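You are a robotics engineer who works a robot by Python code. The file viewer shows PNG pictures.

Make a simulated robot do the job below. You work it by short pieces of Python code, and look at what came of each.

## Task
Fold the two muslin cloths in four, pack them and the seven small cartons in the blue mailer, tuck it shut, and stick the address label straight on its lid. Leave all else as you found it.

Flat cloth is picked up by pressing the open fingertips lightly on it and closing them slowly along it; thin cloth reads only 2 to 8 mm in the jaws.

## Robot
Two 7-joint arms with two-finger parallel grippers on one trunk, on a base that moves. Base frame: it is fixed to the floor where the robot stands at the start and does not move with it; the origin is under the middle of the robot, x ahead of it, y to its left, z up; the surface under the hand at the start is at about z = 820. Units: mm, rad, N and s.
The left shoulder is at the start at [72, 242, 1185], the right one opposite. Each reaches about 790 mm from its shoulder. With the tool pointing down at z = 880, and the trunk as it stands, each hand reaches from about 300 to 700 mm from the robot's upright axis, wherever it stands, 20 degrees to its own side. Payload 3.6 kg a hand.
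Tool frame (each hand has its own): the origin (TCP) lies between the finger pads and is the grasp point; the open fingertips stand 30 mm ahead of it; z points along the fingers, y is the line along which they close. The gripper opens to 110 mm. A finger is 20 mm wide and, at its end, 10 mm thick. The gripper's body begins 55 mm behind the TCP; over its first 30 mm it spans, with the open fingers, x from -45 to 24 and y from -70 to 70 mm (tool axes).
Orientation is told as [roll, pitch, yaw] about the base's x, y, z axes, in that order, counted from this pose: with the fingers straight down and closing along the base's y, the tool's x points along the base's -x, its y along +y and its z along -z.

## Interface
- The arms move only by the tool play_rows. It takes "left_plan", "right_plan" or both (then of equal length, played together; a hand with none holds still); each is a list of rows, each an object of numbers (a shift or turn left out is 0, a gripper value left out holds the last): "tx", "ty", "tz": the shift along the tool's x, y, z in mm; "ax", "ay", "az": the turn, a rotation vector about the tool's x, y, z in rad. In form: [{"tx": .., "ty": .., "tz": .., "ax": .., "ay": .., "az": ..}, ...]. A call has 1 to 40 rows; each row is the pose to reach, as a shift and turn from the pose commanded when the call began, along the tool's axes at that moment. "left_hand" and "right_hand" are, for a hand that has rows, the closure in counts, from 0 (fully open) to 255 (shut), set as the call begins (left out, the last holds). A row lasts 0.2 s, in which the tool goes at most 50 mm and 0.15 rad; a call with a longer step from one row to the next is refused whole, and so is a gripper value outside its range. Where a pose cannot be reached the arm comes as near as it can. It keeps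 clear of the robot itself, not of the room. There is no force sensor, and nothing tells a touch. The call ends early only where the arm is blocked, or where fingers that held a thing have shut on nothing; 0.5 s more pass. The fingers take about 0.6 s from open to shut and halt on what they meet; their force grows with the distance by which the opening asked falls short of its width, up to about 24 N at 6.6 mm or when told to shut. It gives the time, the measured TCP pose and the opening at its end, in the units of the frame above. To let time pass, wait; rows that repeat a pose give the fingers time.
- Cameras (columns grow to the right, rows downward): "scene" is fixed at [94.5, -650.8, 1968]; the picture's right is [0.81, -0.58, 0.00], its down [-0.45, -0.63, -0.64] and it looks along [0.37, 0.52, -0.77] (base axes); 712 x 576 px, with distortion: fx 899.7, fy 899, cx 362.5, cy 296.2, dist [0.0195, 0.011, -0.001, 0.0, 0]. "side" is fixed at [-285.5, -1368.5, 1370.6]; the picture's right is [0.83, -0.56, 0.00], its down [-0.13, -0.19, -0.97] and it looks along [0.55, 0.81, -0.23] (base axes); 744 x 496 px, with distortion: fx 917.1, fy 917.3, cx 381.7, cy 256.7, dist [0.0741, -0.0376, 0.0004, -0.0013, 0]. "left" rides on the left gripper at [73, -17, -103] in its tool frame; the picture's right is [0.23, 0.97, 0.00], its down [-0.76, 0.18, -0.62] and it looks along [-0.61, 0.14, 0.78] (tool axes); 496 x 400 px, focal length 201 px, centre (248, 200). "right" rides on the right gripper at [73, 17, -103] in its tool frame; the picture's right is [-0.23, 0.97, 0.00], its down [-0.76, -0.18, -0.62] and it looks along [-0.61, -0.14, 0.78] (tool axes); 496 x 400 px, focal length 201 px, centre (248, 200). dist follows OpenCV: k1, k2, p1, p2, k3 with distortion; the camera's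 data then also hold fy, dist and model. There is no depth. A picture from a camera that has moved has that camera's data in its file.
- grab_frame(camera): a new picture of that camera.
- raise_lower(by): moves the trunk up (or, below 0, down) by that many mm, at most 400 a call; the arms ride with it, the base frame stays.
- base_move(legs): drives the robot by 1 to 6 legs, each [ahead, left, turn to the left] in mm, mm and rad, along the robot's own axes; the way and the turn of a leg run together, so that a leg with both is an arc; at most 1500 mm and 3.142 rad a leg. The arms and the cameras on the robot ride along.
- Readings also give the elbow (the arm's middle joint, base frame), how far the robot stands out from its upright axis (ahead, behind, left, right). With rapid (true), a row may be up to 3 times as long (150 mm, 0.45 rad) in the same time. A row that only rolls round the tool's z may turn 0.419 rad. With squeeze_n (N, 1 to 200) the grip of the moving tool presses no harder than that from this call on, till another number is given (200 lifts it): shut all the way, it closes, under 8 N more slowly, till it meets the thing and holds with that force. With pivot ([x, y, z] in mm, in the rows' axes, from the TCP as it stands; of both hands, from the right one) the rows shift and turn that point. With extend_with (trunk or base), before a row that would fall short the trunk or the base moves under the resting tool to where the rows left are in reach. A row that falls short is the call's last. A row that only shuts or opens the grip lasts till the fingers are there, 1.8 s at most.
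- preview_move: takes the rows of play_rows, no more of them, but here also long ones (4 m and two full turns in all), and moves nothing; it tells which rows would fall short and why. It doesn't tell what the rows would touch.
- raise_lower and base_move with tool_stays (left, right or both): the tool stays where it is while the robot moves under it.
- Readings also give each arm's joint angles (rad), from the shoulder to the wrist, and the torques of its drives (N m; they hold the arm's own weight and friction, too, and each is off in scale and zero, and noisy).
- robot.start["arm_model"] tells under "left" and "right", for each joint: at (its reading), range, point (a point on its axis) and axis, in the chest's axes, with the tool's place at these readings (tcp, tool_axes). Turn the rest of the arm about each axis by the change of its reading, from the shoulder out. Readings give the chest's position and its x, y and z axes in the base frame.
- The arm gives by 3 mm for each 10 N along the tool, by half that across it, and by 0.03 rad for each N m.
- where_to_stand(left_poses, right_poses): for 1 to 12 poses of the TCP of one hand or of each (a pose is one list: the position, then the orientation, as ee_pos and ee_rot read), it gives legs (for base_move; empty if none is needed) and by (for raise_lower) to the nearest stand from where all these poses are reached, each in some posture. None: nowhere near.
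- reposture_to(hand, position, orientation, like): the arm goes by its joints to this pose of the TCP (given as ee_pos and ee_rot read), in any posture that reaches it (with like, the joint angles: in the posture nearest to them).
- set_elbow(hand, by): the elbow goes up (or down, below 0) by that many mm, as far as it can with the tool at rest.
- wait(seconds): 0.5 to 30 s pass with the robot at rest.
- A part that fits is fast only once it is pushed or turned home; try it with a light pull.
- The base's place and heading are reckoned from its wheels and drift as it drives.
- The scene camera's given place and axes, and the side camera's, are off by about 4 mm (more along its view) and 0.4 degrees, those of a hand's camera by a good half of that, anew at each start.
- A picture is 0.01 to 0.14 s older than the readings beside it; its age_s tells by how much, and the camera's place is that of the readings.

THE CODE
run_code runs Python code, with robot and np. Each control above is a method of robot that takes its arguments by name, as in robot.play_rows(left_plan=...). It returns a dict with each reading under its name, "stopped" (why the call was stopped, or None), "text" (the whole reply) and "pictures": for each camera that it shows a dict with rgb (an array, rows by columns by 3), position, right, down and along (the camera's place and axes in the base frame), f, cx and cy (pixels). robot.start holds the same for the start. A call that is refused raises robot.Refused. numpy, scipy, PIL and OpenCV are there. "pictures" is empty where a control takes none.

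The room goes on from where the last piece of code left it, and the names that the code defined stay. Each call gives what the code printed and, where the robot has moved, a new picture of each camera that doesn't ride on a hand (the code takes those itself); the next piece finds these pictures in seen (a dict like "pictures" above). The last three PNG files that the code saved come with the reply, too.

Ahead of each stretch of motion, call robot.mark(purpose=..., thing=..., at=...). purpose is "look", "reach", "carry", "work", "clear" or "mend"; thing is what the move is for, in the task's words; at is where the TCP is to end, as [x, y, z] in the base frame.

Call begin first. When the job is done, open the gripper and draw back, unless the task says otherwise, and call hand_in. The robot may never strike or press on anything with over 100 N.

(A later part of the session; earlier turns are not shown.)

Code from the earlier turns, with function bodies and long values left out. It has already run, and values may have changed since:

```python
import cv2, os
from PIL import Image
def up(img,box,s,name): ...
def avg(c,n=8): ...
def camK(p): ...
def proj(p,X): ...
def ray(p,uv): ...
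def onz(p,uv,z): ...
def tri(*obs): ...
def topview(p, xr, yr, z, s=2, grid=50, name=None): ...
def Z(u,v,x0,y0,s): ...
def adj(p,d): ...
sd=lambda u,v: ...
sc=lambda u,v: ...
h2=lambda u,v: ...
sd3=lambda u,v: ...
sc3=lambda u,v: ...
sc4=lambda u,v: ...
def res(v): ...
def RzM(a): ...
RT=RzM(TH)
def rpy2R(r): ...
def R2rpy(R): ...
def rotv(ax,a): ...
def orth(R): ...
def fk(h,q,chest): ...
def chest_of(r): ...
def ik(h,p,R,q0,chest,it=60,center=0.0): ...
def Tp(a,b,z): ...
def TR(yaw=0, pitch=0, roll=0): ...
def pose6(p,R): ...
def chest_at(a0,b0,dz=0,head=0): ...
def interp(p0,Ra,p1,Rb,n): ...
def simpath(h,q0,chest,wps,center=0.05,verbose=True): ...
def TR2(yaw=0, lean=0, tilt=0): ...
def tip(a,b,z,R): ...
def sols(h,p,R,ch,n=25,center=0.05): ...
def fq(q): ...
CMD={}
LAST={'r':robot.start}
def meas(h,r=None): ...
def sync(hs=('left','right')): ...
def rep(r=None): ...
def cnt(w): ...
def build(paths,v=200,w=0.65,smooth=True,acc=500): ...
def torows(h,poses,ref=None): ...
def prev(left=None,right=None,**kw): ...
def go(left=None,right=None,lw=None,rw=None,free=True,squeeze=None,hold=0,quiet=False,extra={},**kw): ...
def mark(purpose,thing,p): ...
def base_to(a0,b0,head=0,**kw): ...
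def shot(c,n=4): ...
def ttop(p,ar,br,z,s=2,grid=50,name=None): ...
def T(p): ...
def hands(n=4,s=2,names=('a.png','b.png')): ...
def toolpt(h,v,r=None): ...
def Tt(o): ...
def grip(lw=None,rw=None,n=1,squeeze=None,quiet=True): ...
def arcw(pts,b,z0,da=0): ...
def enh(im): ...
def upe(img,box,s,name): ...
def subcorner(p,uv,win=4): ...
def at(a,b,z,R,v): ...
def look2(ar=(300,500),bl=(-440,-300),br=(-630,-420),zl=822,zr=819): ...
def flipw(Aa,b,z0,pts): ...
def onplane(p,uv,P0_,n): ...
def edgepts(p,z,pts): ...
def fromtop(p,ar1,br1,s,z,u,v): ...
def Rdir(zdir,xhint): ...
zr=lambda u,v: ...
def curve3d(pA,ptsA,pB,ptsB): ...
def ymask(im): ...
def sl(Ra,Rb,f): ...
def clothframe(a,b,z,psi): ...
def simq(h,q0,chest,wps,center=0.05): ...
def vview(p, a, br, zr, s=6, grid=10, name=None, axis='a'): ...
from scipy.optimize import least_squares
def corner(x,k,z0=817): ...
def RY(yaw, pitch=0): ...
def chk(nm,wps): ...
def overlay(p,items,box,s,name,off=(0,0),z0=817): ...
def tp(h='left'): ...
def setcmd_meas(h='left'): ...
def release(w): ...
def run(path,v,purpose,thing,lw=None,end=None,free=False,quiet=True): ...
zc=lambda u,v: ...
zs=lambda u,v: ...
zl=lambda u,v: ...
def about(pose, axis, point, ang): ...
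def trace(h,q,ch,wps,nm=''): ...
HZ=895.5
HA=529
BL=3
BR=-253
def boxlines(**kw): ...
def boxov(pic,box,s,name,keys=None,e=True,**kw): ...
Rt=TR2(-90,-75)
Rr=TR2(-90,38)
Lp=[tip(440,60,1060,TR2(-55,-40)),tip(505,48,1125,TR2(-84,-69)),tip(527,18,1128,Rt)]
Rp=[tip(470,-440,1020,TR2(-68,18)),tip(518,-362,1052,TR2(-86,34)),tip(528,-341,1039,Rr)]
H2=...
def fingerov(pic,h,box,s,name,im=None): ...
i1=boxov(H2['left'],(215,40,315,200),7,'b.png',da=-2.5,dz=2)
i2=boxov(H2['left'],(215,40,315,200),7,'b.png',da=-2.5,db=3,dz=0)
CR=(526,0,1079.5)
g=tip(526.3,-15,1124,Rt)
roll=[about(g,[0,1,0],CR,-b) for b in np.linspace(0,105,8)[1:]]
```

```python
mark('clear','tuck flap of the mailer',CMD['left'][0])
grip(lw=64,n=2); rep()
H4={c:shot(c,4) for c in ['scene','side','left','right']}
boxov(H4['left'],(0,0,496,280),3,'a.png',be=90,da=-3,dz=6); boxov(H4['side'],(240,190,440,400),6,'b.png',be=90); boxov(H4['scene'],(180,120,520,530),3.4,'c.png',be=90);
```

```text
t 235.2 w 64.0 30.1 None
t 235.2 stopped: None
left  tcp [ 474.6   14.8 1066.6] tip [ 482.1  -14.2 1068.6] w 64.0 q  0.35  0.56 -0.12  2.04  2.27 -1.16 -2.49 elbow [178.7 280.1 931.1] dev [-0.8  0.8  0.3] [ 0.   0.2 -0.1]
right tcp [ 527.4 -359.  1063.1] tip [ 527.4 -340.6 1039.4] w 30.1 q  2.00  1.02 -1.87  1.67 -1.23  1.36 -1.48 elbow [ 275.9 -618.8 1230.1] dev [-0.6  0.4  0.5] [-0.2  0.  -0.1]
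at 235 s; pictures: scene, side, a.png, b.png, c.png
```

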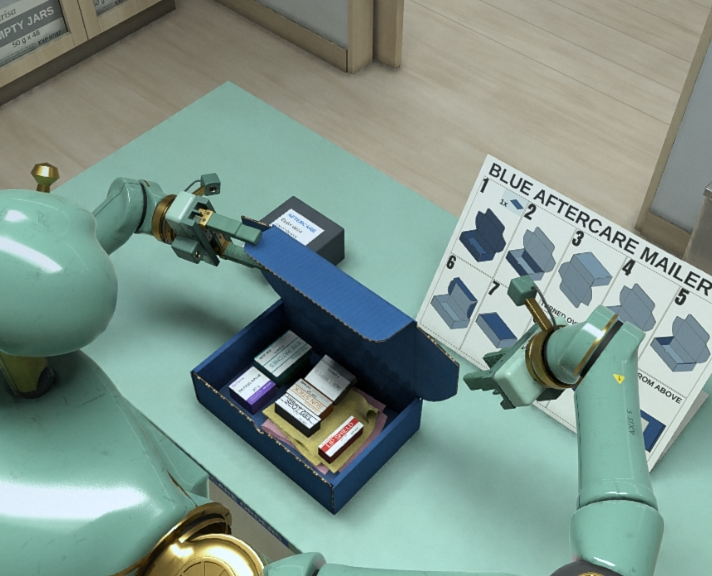

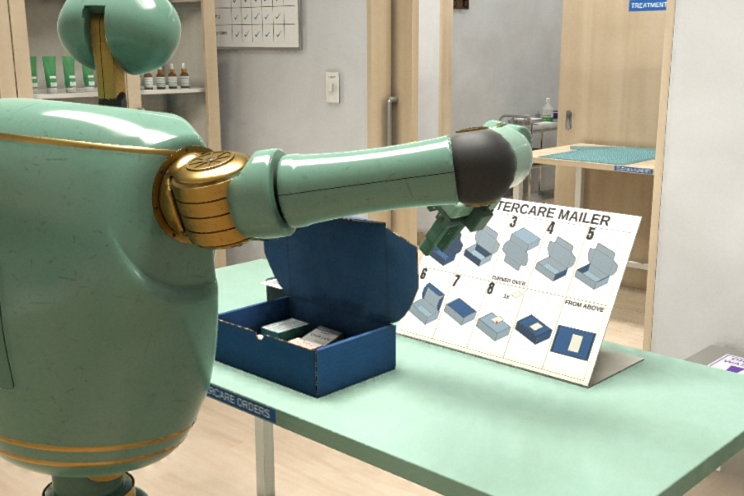

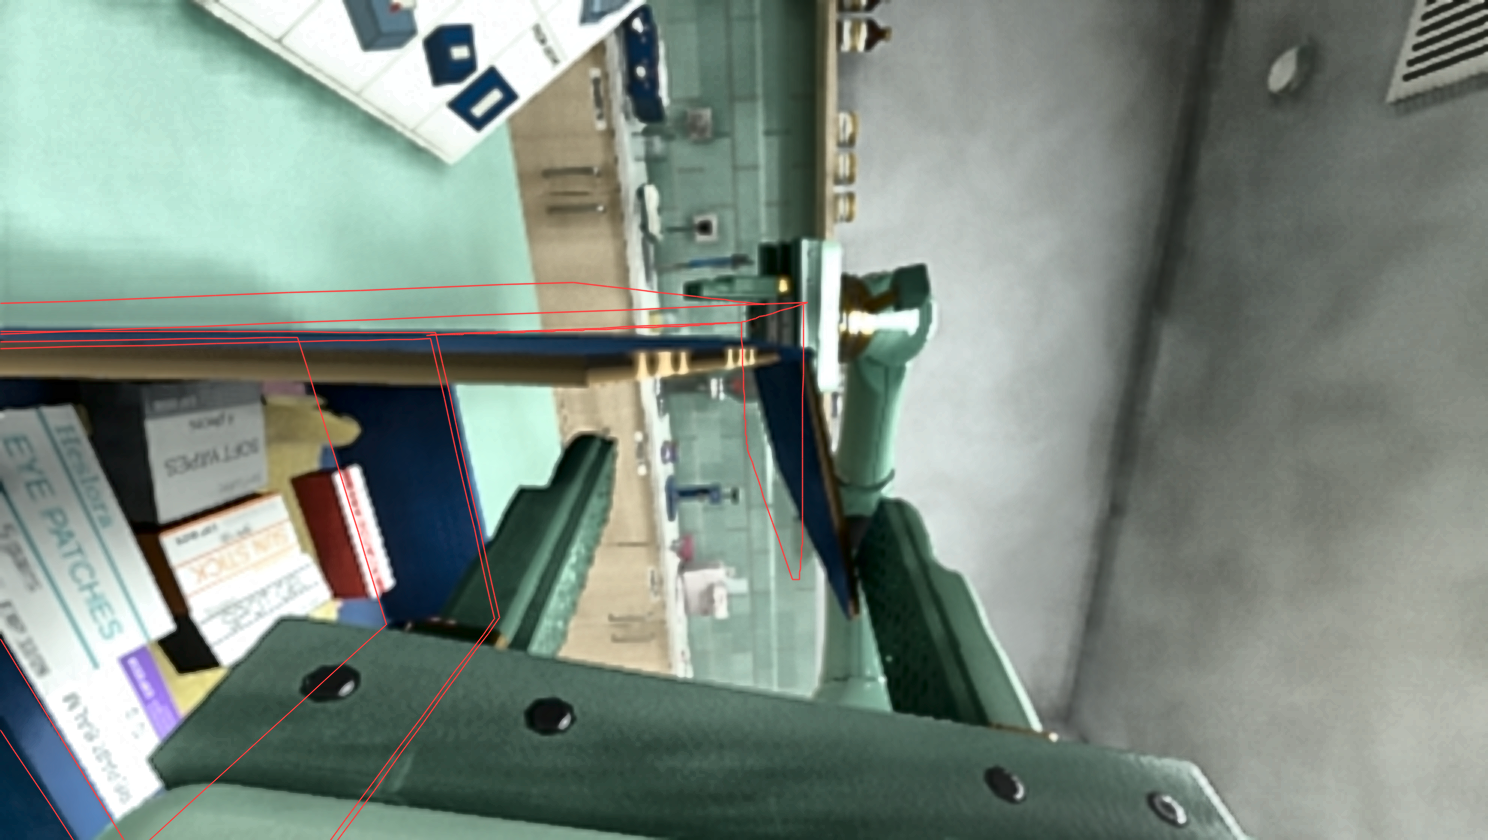

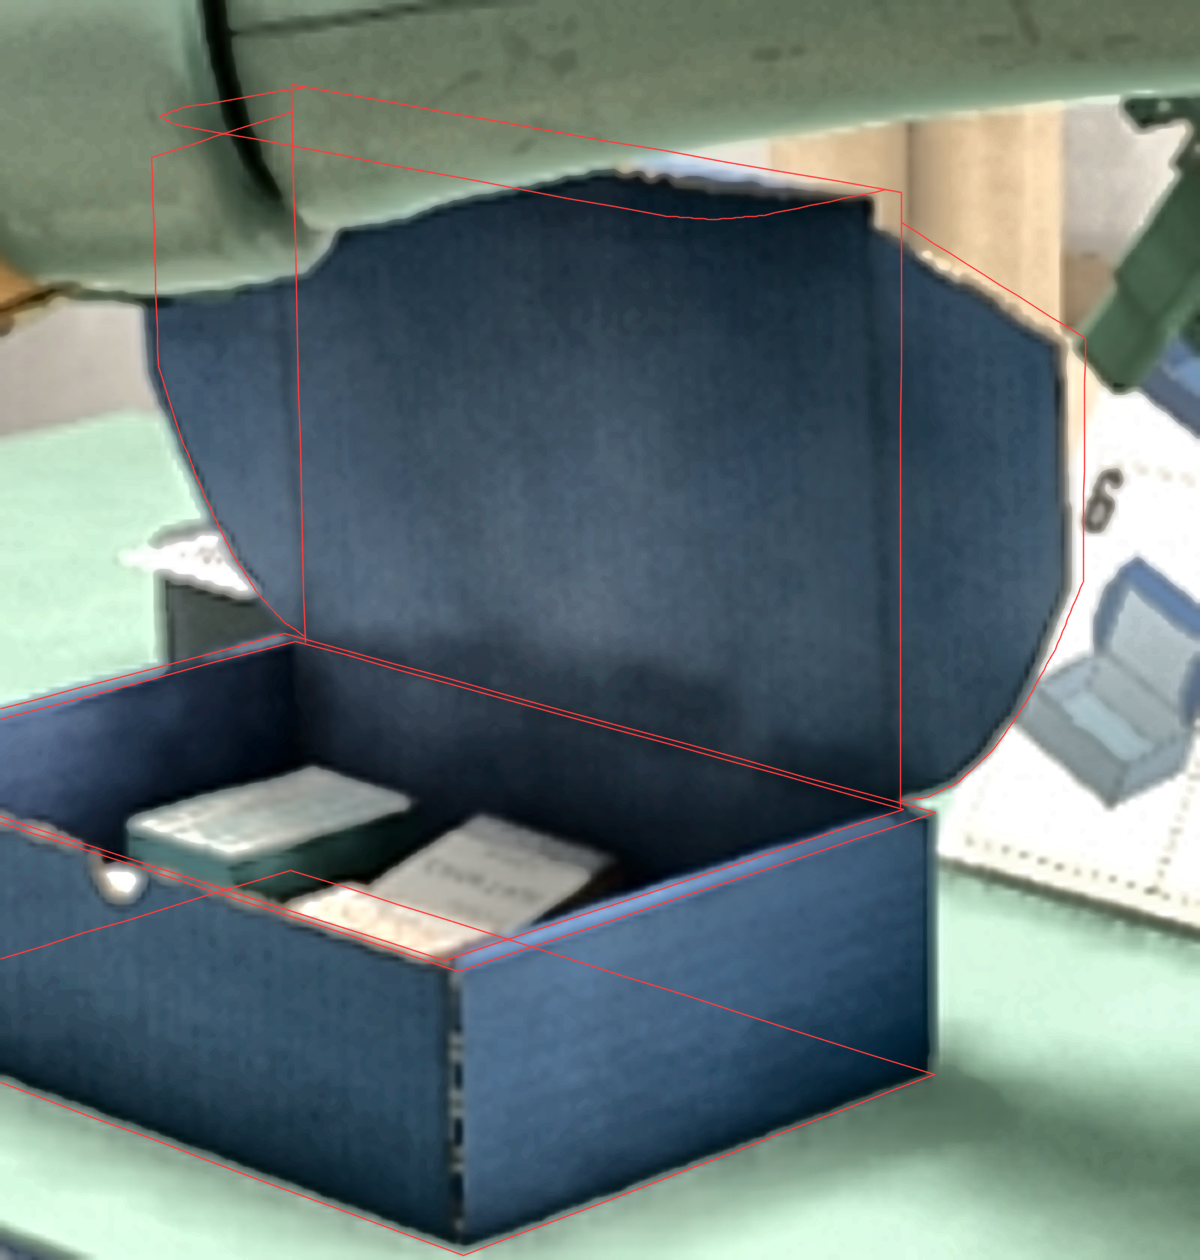

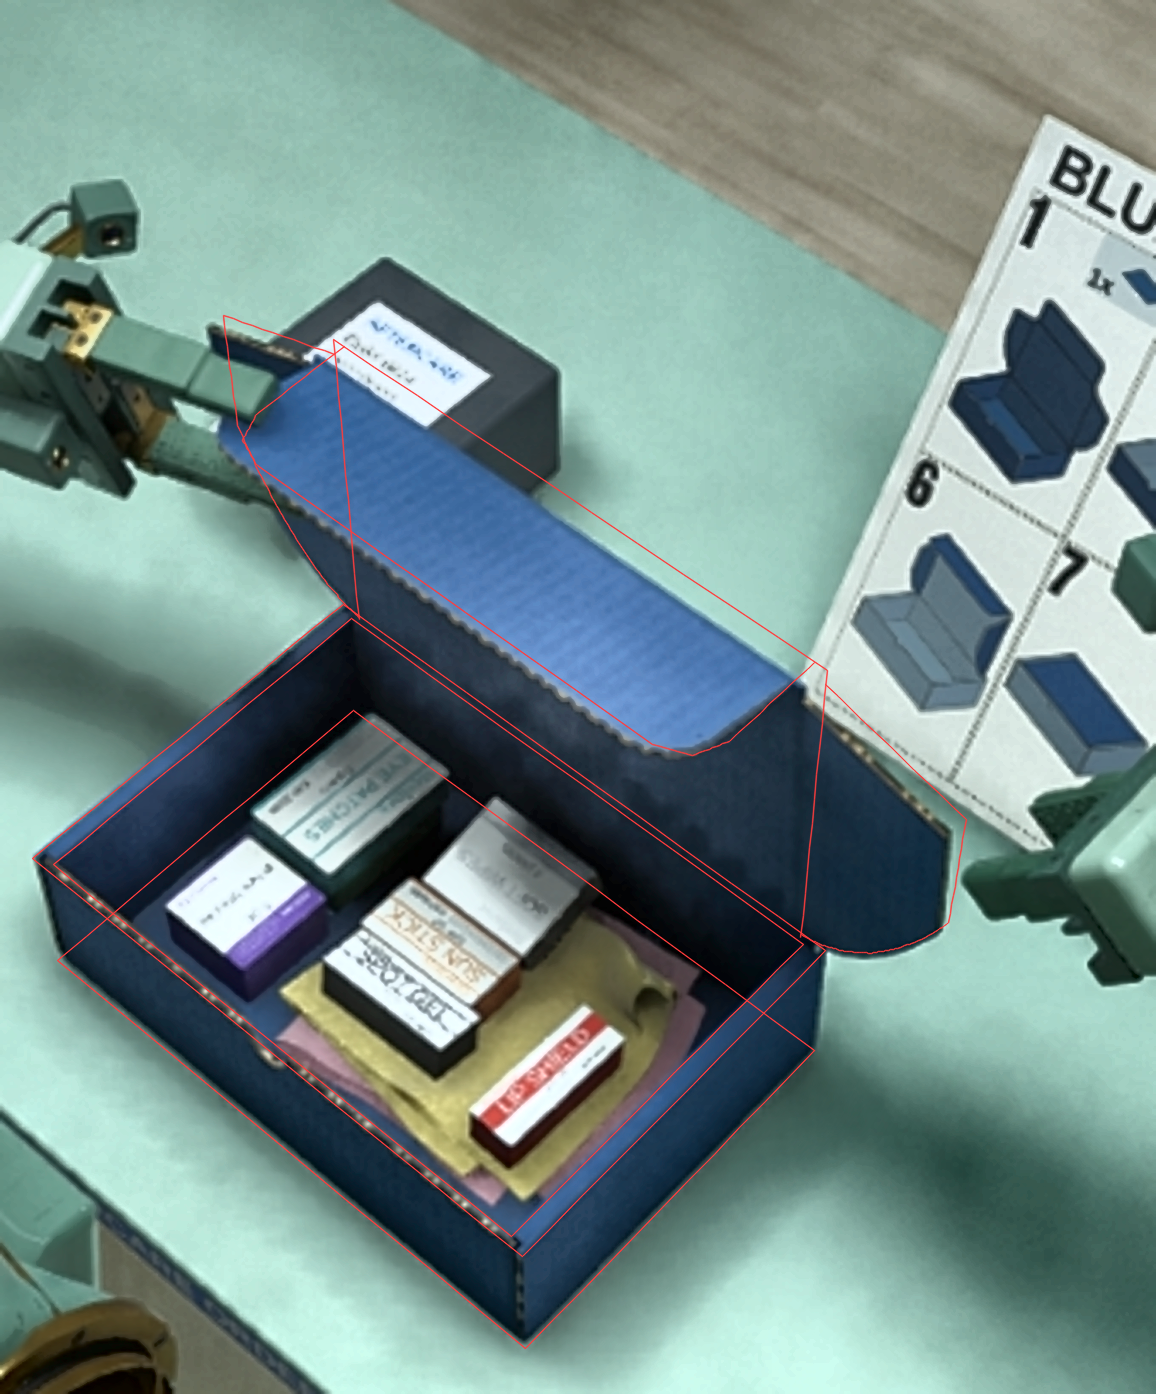

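```python
Rl=TR2(-90,-38)
p1=about(tip(526.3,10,1131,Rt),[0,1,0],CR,-85)
p2=about(tip(526.3,65,1125,Rt),[0,1,0],CR,-60)
Lp=[p1,p2,tip(510,100,1075,TR2(-90,-56,-20)),tip(526,91,1039,Rl)]
gl=tip(526,53,992,Rl)
print(prev(left=Lp+[gl]+[about(gl,[0,0,1],(526,4,0),b) for b in np.linspace(0,100,8)[1:]]))
if prev(left=Lp,v=[90,160,160,120],w=.72):
    mark('reach','left side flap of the mailer',Lp[-1][0])
    go(left=Lp,v=[90,160,160,120],w=.72,free=False)
    H5={c:shot(c,4) for c in ['scene','side','left','right']}
    boxov(H5['left'],(0,0,496,280),3,'a.png',be=60,da=-3,dz=4); boxov(H5['side'],(240,170,440,400),6,'b.png',be=60); boxov(H5['scene'],(180,120,520,530),3.4,'c.png',be=60);
```

```text
rows 32 | every row is in reach
True
rows 16 | every row is in reach
t 238.9 stopped: None
left  tcp [ 525.2  110.  1062.9] tip [ 525.3   91.5 1039.3] w 63.8 q  1.31  0.97 -0.91  1.68  2.46 -1.81 -0.33 elbow [ 283.1  359.5 1124. ] dev [-0.8  0.5  0.3] [ 0.  -0.2  0.1]
right tcp [ 527.5 -358.9 1063. ] tip [ 527.5 -340.5 1039.3] w 30.1 q  2.00  1.02 -1.87  1.67 -1.23  1.35 -1.48 elbow [ 275.9 -618.8 1230.1] dev [-0.5  0.6  0.4] [-0.2  0.  -0.1]
at 239 s; pictures: scene, side, a.png, b.png, c.png
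```

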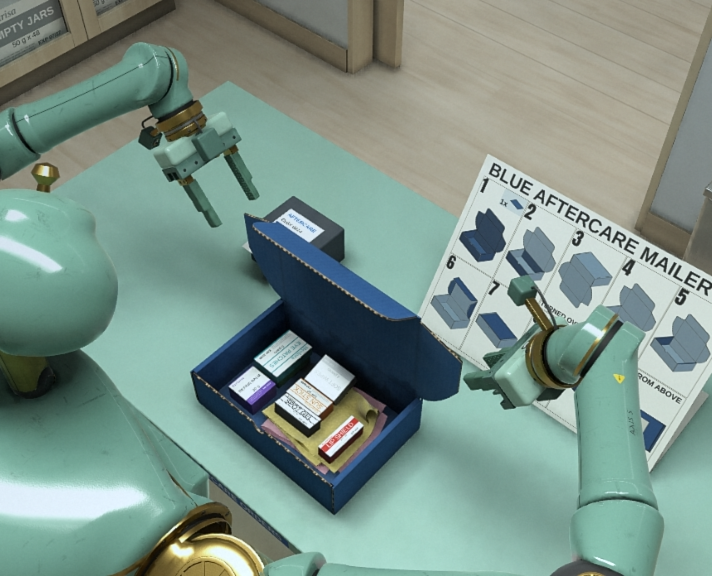

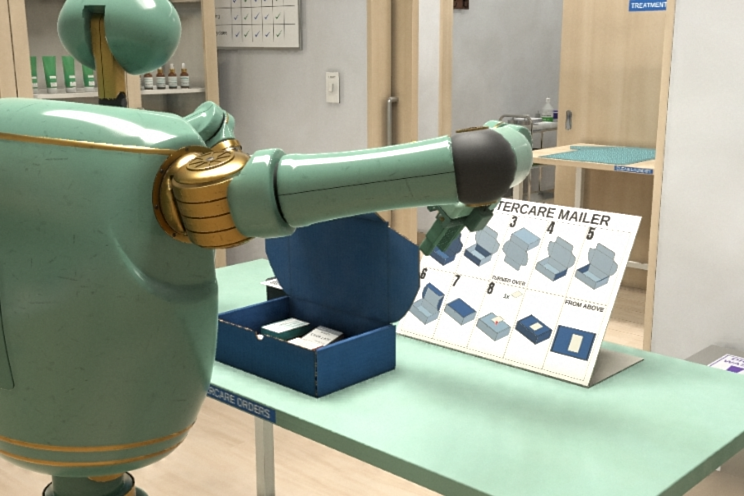

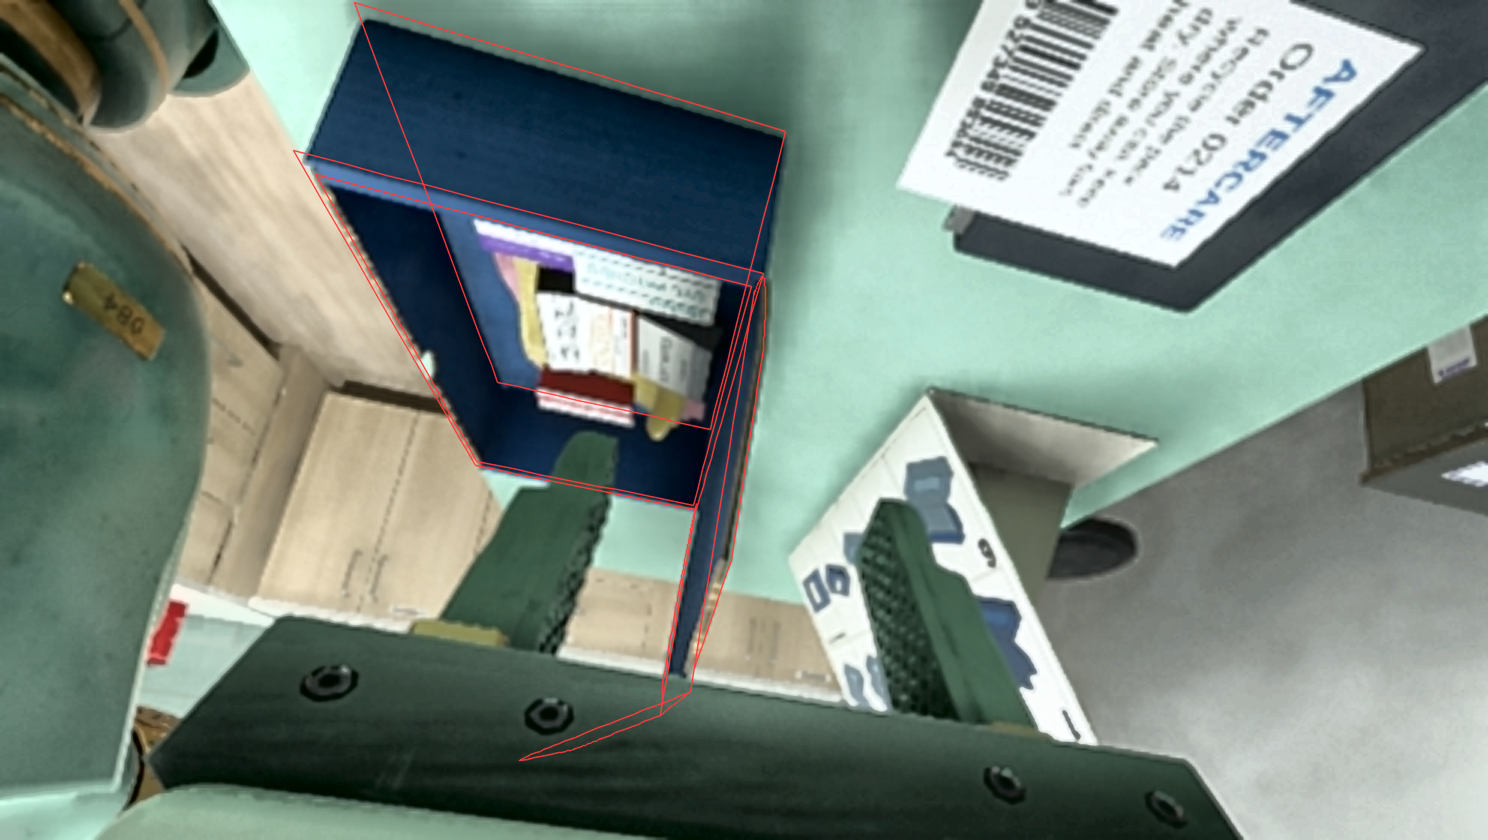

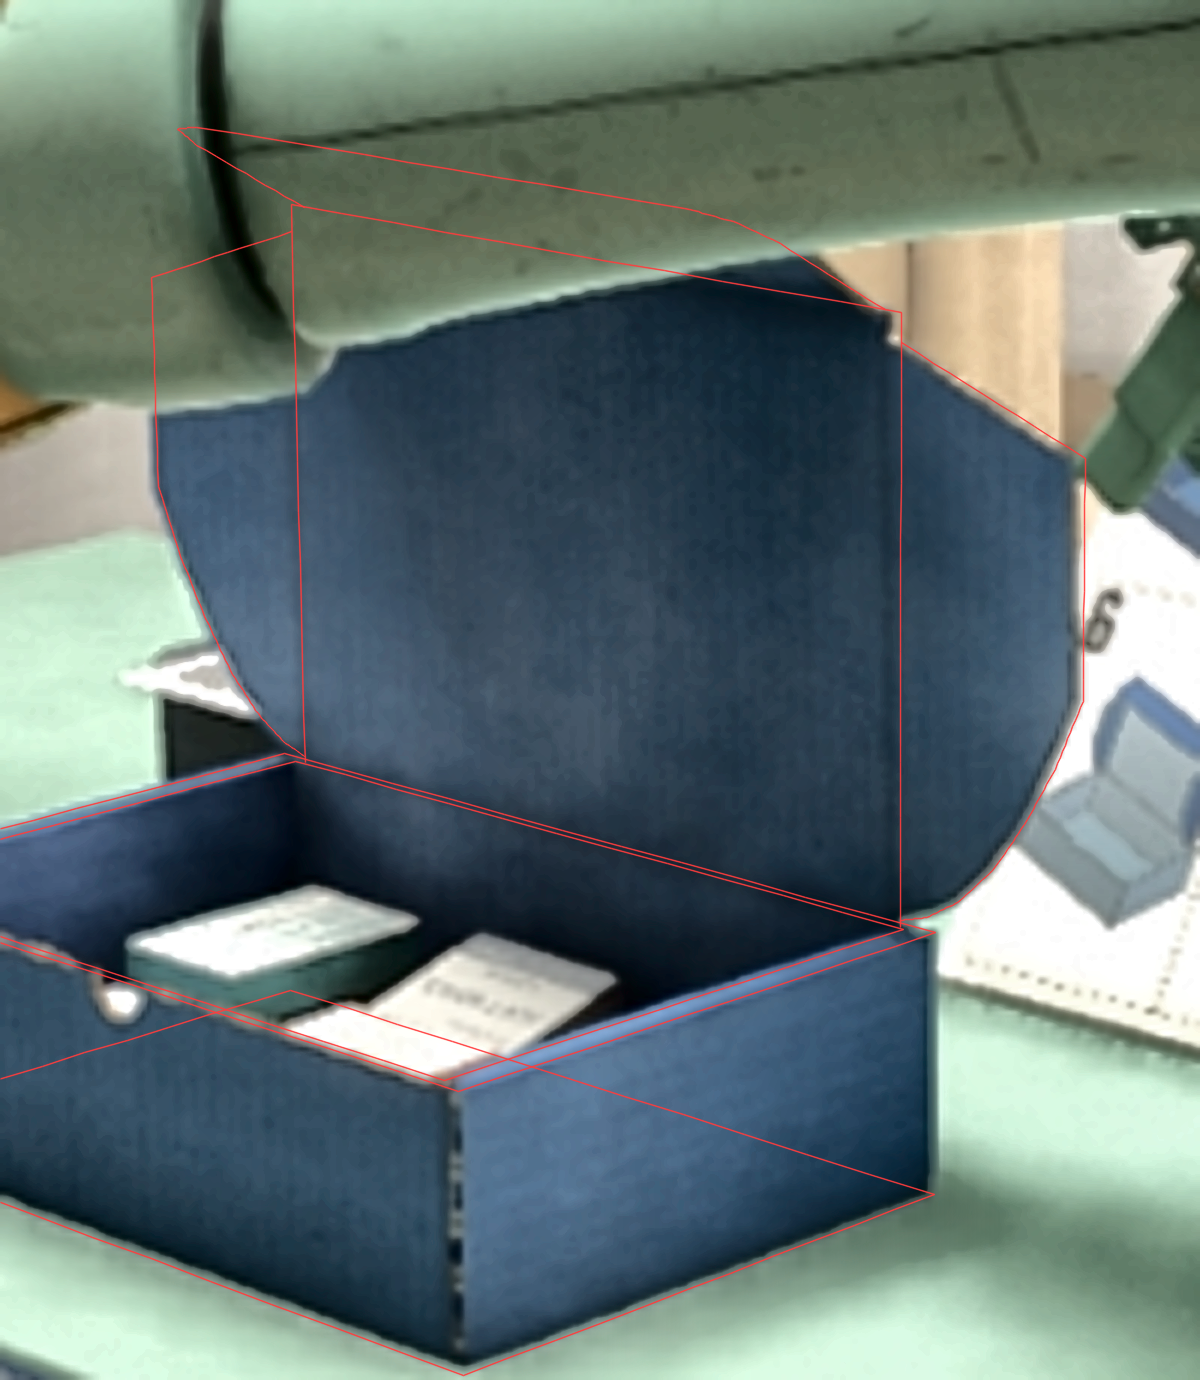

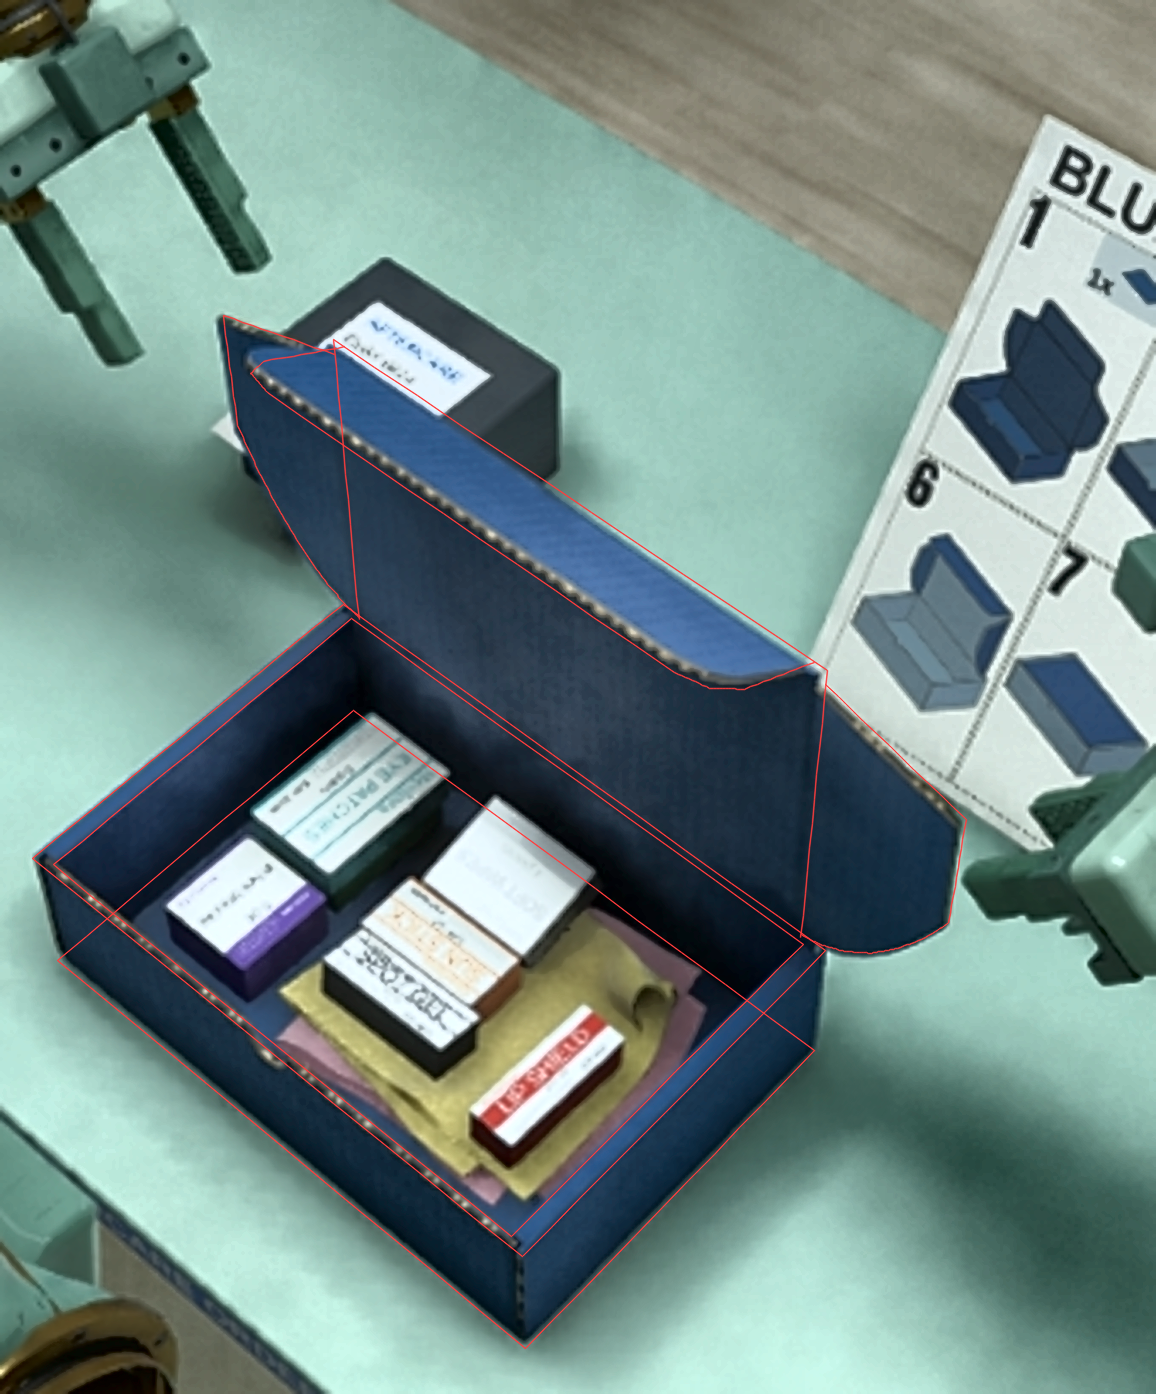

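```python
zl=lambda u,v: Z(u,v,0,0,3)
def fitoff(pic,pts,yaw=False):
    W=np.array([p for p,_ in pts],float); uv=np.array([zl(*u) for _,u in pts])
    f=lambda x:(proj(pic,(W+x)@RT.T)-uv).ravel()
    s=least_squares(f,[0,0,0]); return s.x,np.abs(s.fun).max()
print('left',fitoff(H5['left'],[((344.5,14.5,817),(366,18)),((344.5,14.5,896),(304,158)),((530.5,14.5,817),(783,138)),((530.5,14.5,896),(762,277)),((344.5,-265,896),(480,466)),((526.5,71,1043.5),(722,560))]))
print('right',fitoff(H2['right'],[((344.5,-265,896),(419,463)),((344.5,-265,817),(500,487)),((530.5,-265,896),(771,425)),((529,-321,1043.5),(760,466))]))
def handpts(h,pose,w):
    P=[]
    def boxp(x,y,z,n=(3,3,3)):
        return np.array(np.meshgrid(np.linspace(*x,n[0]),np.linspace(*y,n[1]),np.linspace(*z,n[2]))).reshape(3,-1).T
    parts={}
    for sg,nm in ((1,'f+'),(-1,'f-')):
        parts[nm]=np.vstack([boxp((-10,10),(sg*w/2,sg*(w/2+10)),(2,30),(5,3,8)),boxp((-10,10),(sg*w/2,sg*(w/2+15)),(-55,2),(5,3,12))])
    parts['body']=np.vstack([boxp((-26,24),(-70,70),(-115,-55),(6,15,7)),boxp((-50,-24),(-24,24),(-100,-55),(4,6,5))])
    th=np.linspace(0,2*np.pi,16)
    parts['wrist']=np.array([(48*np.cos(t),48*np.sin(t),z) for t in th for z in np.linspace(-115,-240,8)])
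    cy=-19 if h=='left' else 19
    parts['cam']=boxp((62,102),(cy-20,cy+20),(-135,-92),(4,4,4))
    return {k:(v@pose[1].T+pose[0])@RT for k,v in parts.items()}
def paneldist(X,poly):
    poly=np.array(poly); o=poly[0]; n=np.cross(poly[1]-o,poly[-2]-o)
    if np.linalg.norm(n)<1e-6: n=np.cross(poly[2]-o,poly[-1]-o)
    n/=np.linalg.norm(n); e1=(poly[1]-o)/np.linalg.norm(poly[1]-o); e2=np.cross(n,e1)
    c=np.c_[(poly-o)@e1,(poly-o)@e2].astype(np.float32).reshape(-1,1,2); d=(X-o)@n; u=(X-o)@e1; v=(X-o)@e2
    m=np.abs(d)<60
    if not m.any(): return 60.
    inn=np.array([max(0,-cv2.pointPolygonTest(c,(float(a),float(b)),True)) for a,b in zip(u[m],v[m])])
    return float(np.min(np.hypot(inn,d[m])))
def clear(h,pose,w,**kw):
    L=boxlines(**kw); H=handpts(h,pose,w); out={}
    pan={'lid':L['lid'],'tuck':L['tuck'][[0,3,4,7]] if False else L['tuck'][::-1],'fl':L['fl'][[0,3,6,7,8]],'fr':L['fr'][[0,3,6,7,8]],'rim':L['rim'][:4]}
    for k,X in H.items():
        for pn,poly in pan.items():
            d=paneldist(X,poly)
            if d<12: out[k+'/'+pn]=round(d,1)
    return out
OFF={'left':np.array([-2.,-1,3]),'right':np.array([-2.5,3,0])}
def sidepose(h,phi,psi,al,w,lean=45,r=46,s=115,off=True,push=0):
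    # contact point: tip edge of the rear finger's pad, on the outer face of the flap
    sg=1 if h=='left' else -1; b0=BL if h=='left' else BR; a=np.radians(al); f=np.radians(phi)
    u=np.array([-np.sin(a),0,np.cos(a)]); n=np.array([-np.cos(a),0,-np.sin(a)]); ob=np.array([0,sg,0.])
    rad=ob*np.cos(f)+n*np.sin(f); nout=ob*np.sin(f)-n*np.cos(f)
    Q=np.array([HA,b0,HZ])+u*s+rad*r+nout*(1.5-push)+(OFF[h] if off else 0)
    R=RT@RzM(np.radians(sg*psi))@RT.T@TR2(-90,-sg*lean)
    return at(*Q,R,(0,w/2,30))
print(RT.T@TR2(-90,-45)[:,1])
plan=[(0,0,1,3),(35,35,1,3),(70,70,1,3),(80,62,1,24),(88,55,2,24),(91,35,6,44),(92,15,14,44),(92,8,30,44),(92,5,45,44),(92,5,56,44)]
for h in ['left','right']:
    for phi,psi,al,w in plan:
        print(h,phi,psi,al,clear(h,sidepose(h,phi,psi,al,w,off=False),w,al=al,fl=phi,fr=phi,be=55))
```

```text
left (array([-2.2, -5.9,  1.8]), np.float64(0.9146137279742375))
right (array([  4. , -10.9,   5.2]), np.float64(8.017033592318853))
[ 1.  0. -0.]
left 0 0 1 {'f+/fl': 1.4, 'f-/fl': 1.0}
left 35 35 1 {'f+/fl': 1.4, 'f-/fl': 1.1}
left 70 70 1 {'f+/fl': 1.5, 'f-/fl': 1.3}
left 80 62 1 {'f+/fl': 0.2}
left 88 55 2 {'f+/fl': 0.4, 'f-/fl': 10.3}
left 91 35 6 {'f+/fl': 0.3}
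left 92 15 14 {'f+/fl': 0.0}
left 92 8 30 {'f+/fl': 0.1, 'f-/fl': 8.7}
left 92 5 45 {'f+/fl': 0.1, 'f-/fl': 5.4}
left 92 5 56 {'f+/fl': 0.1, 'f-/fl': 4.5}
right 0 0 1 {'f+/fr': 1.4, 'f-/fr': 1.0}
right 35 35 1 {'f+/fr': 1.4, 'f-/fr': 1.1}
right 70 70 1 {'f+/fr': 1.5, 'f-/fr': 1.3}
right 80 62 1 {'f+/fr': 0.2}
right 88 55 2 {'f+/fr': 0.4, 'f-/fr': 10.3}
right 91 35 6 {'f+/fr': 0.3}
right 92 15 14 {'f+/fr': 0.0}
right 92 8 30 {'f+/fr': 0.1, 'f-/fr': 8.7}
right 92 5 45 {'f+/fr': 0.1, 'f-/fr': 5.4}
right 92 5 56 {'f+/fr': 0.1, 'f-/fr': 4.5}
at 239 s; pictures: none, as the robot has not moved
```

```python
R5=shot('right',12)
i1=boxov(R5,(110,60,290,180),8,'a.png',be=55,al=1,da=-2.5,db=3)
upe(R5['rgb'],(110,60,290,180),8,'b.png');
```

```text
at 239 s; pictures: a.png, b.png
```

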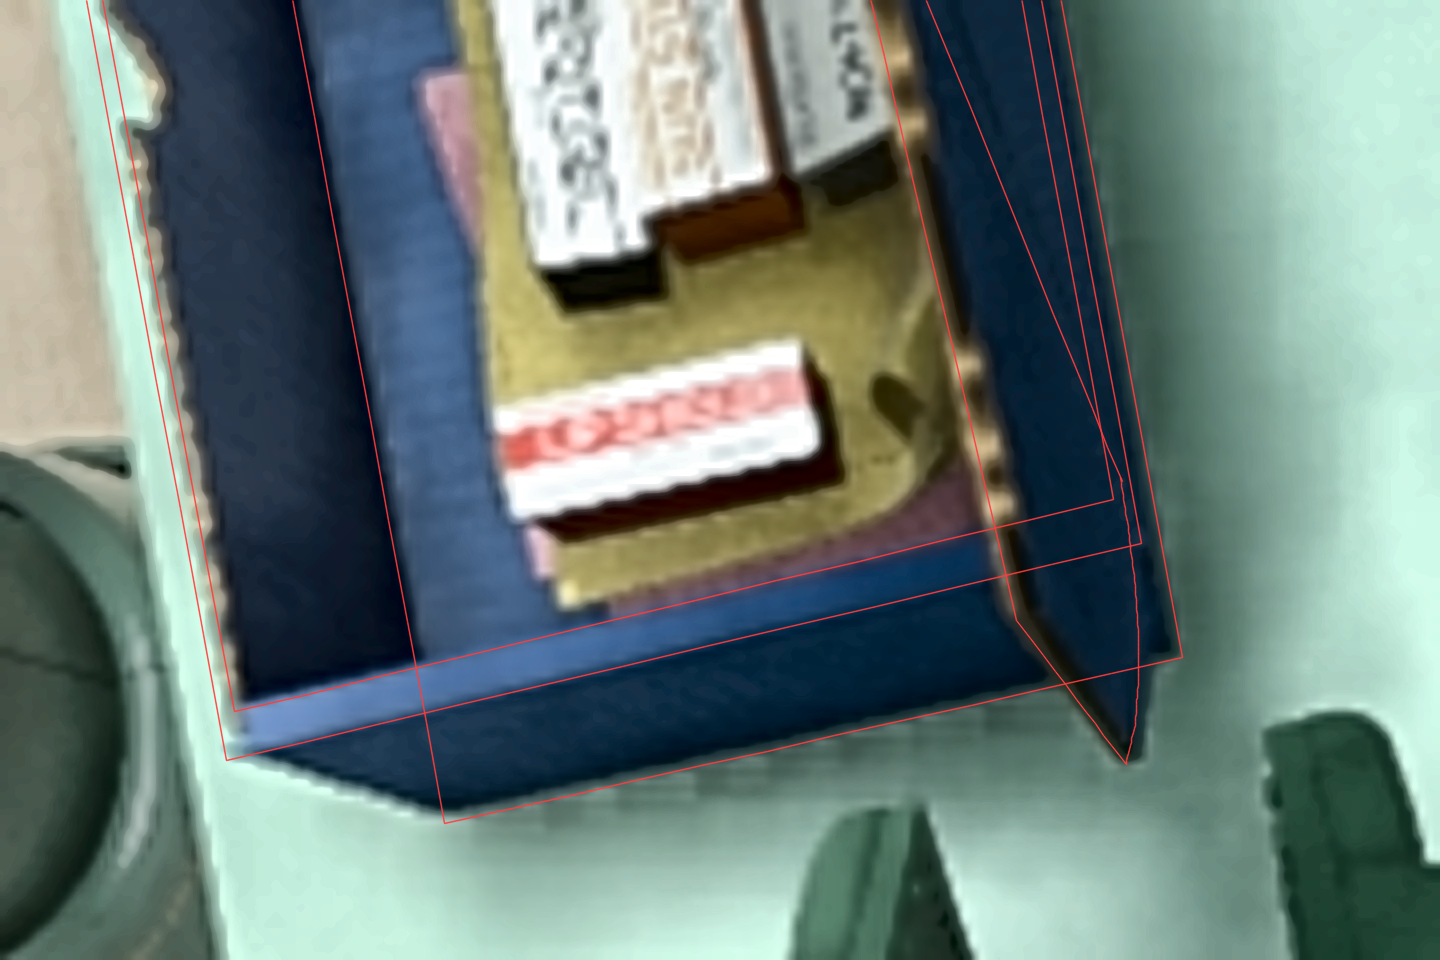

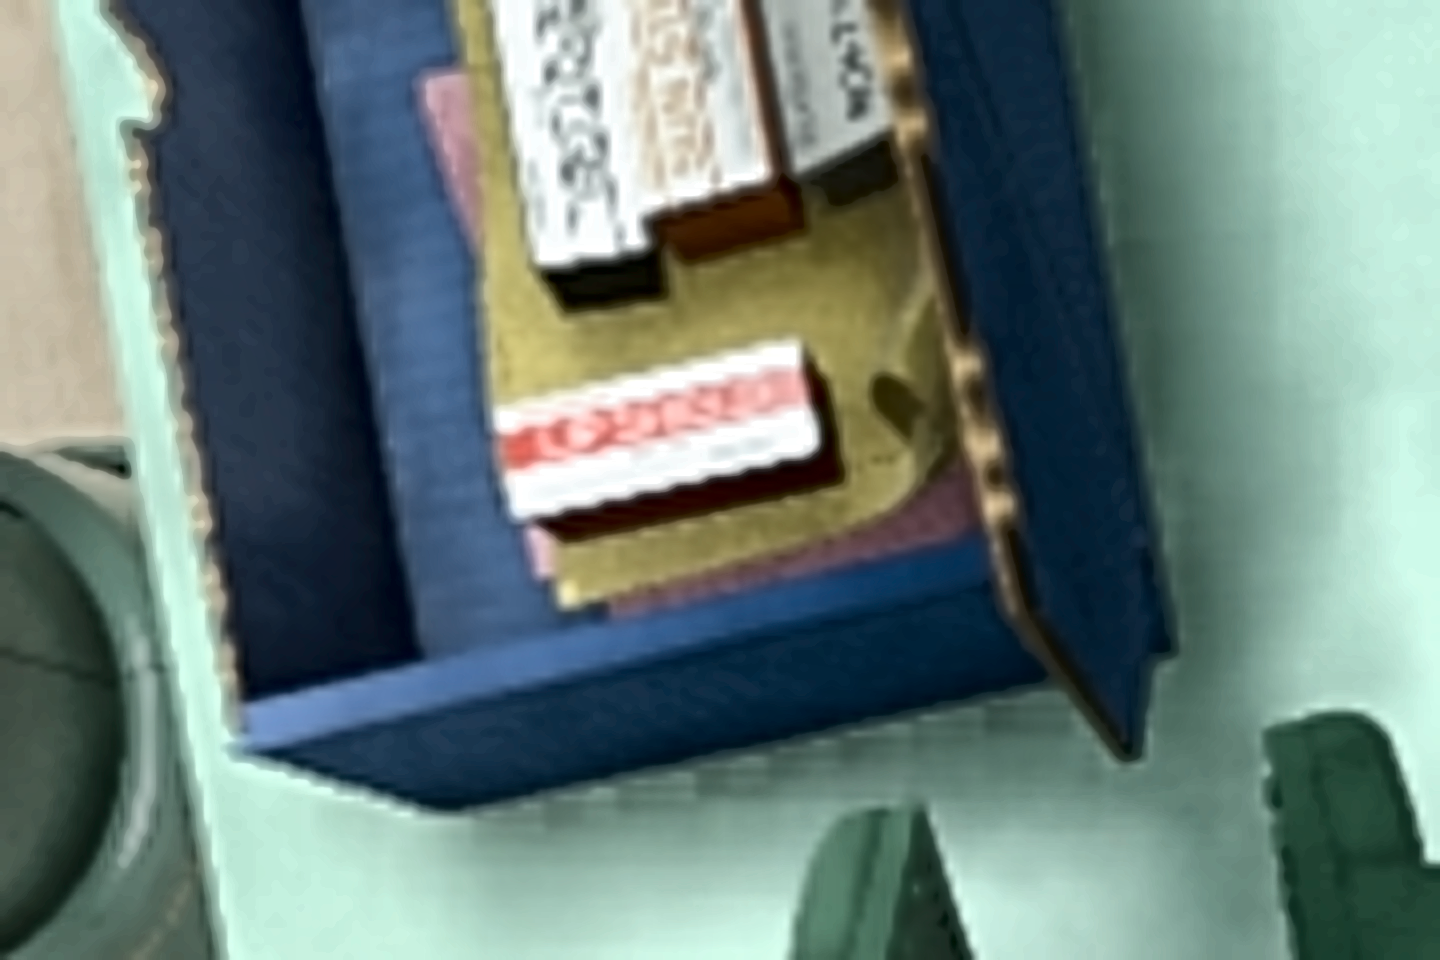

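```python
OFF={'left':np.array([-2.2,-4.5,2]),'right':np.array([-1.5,3.5,0])}
def both(pl,**kw): return {h:[sidepose(h,*p,**kw) for p in pl] for h in ['left','right']}
ph0=both([(0,0,1,3)]); ph1=both([(f,f,1,3) for f in np.linspace(0,70,7)[1:]])
rest=both([(80,62,1,24),(88,55,2,24),(91,35,6,44),(92,15,14,44),(92,8,30,44),(92,5,45,44),(92,5,56,44)])
ok=prev(left=ph0['left']+ph1['left']+rest['left'],right=ph0['right']+ph1['right']+rest['right'])
if ok:
    mark('reach','side flaps of the mailer',ph0['left'][0][0])
    go(**ph0,lw=26,rw=26,v=90,free=False,quiet=True)
    grip(lw=0,rw=0,n=2,squeeze=12); rep()
    if max(LAST['r']['left_gripper_width'],LAST['r']['right_gripper_width'])<6:
        mark('work','side flaps of the mailer',ph1['left'][-1][0])
        go(**ph1,v=100,w=.6,free=False)
        H6={c:shot(c,4) for c in ['scene','side','left','right']}
        kw=dict(be=55,al=1,fl=70,fr=70)
        i1=boxov(H6['left'],(0,0,496,280),1.8,'a.png',da=-2,db=-4,dz=2,**kw); i2=boxov(H6['right'],(0,0,496,280),1.8,'a.png',da=-1.5,db=3.5,**kw); Image.fromarray(np.hstack([i1,i2])).save('a.png')
        boxov(H6['side'],(200,170,440,400),5,'b.png',**kw); boxov(H6['scene'],(160,150,520,530),3.4,'c.png',**kw);
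```

```text
rows 23 | every row is in reach
t 242.6 w 2.6 2.6 None
t 242.6 stopped: None
left  tcp [ 524.3   66.1 1034.2] tip [ 524.3   44.8 1013. ] w 2.6 q  1.18  0.91 -0.87  1.72  2.37 -1.63 -0.40 elbow [ 285.6  347.7 1093.9] dev [-0.5  0.3  0.5] [ 0.  -0.  -0.1]
right tcp [ 524.8 -316.7 1032.5] tip [ 524.8 -295.5 1011.3] w 2.6 q  1.85  0.99 -1.81  1.71 -1.13  1.16 -1.45 elbow [ 287.4 -613.4 1205.1] dev [-0.7  0.   0.8] [-0.1  0.1  0.1]
t 245.4 stopped: None
left  tcp [ 460.2   22.6 1033.5] tip [ 480.2   15.3 1012.4] w 2.6 q  1.19  0.89 -1.08  2.51  1.29 -1.82  1.66 elbow [ 288.5  342.9 1089. ] dev [-1.5  1.1  0.5] [-0.2 -0.1  0.2]
right tcp [ 461.5 -271.8 1033.4] tip [ 481.6 -264.5 1012.4] w 2.6 q  1.98  0.92 -1.93  2.50 -2.80  1.38  1.09 elbow [ 300.9 -599.2 1230.2] dev [-0.8  0.7  2.4] [ 0.2 -0.5 -0.2]
at 246 s; pictures: scene, side, a.png, b.png, c.png
```

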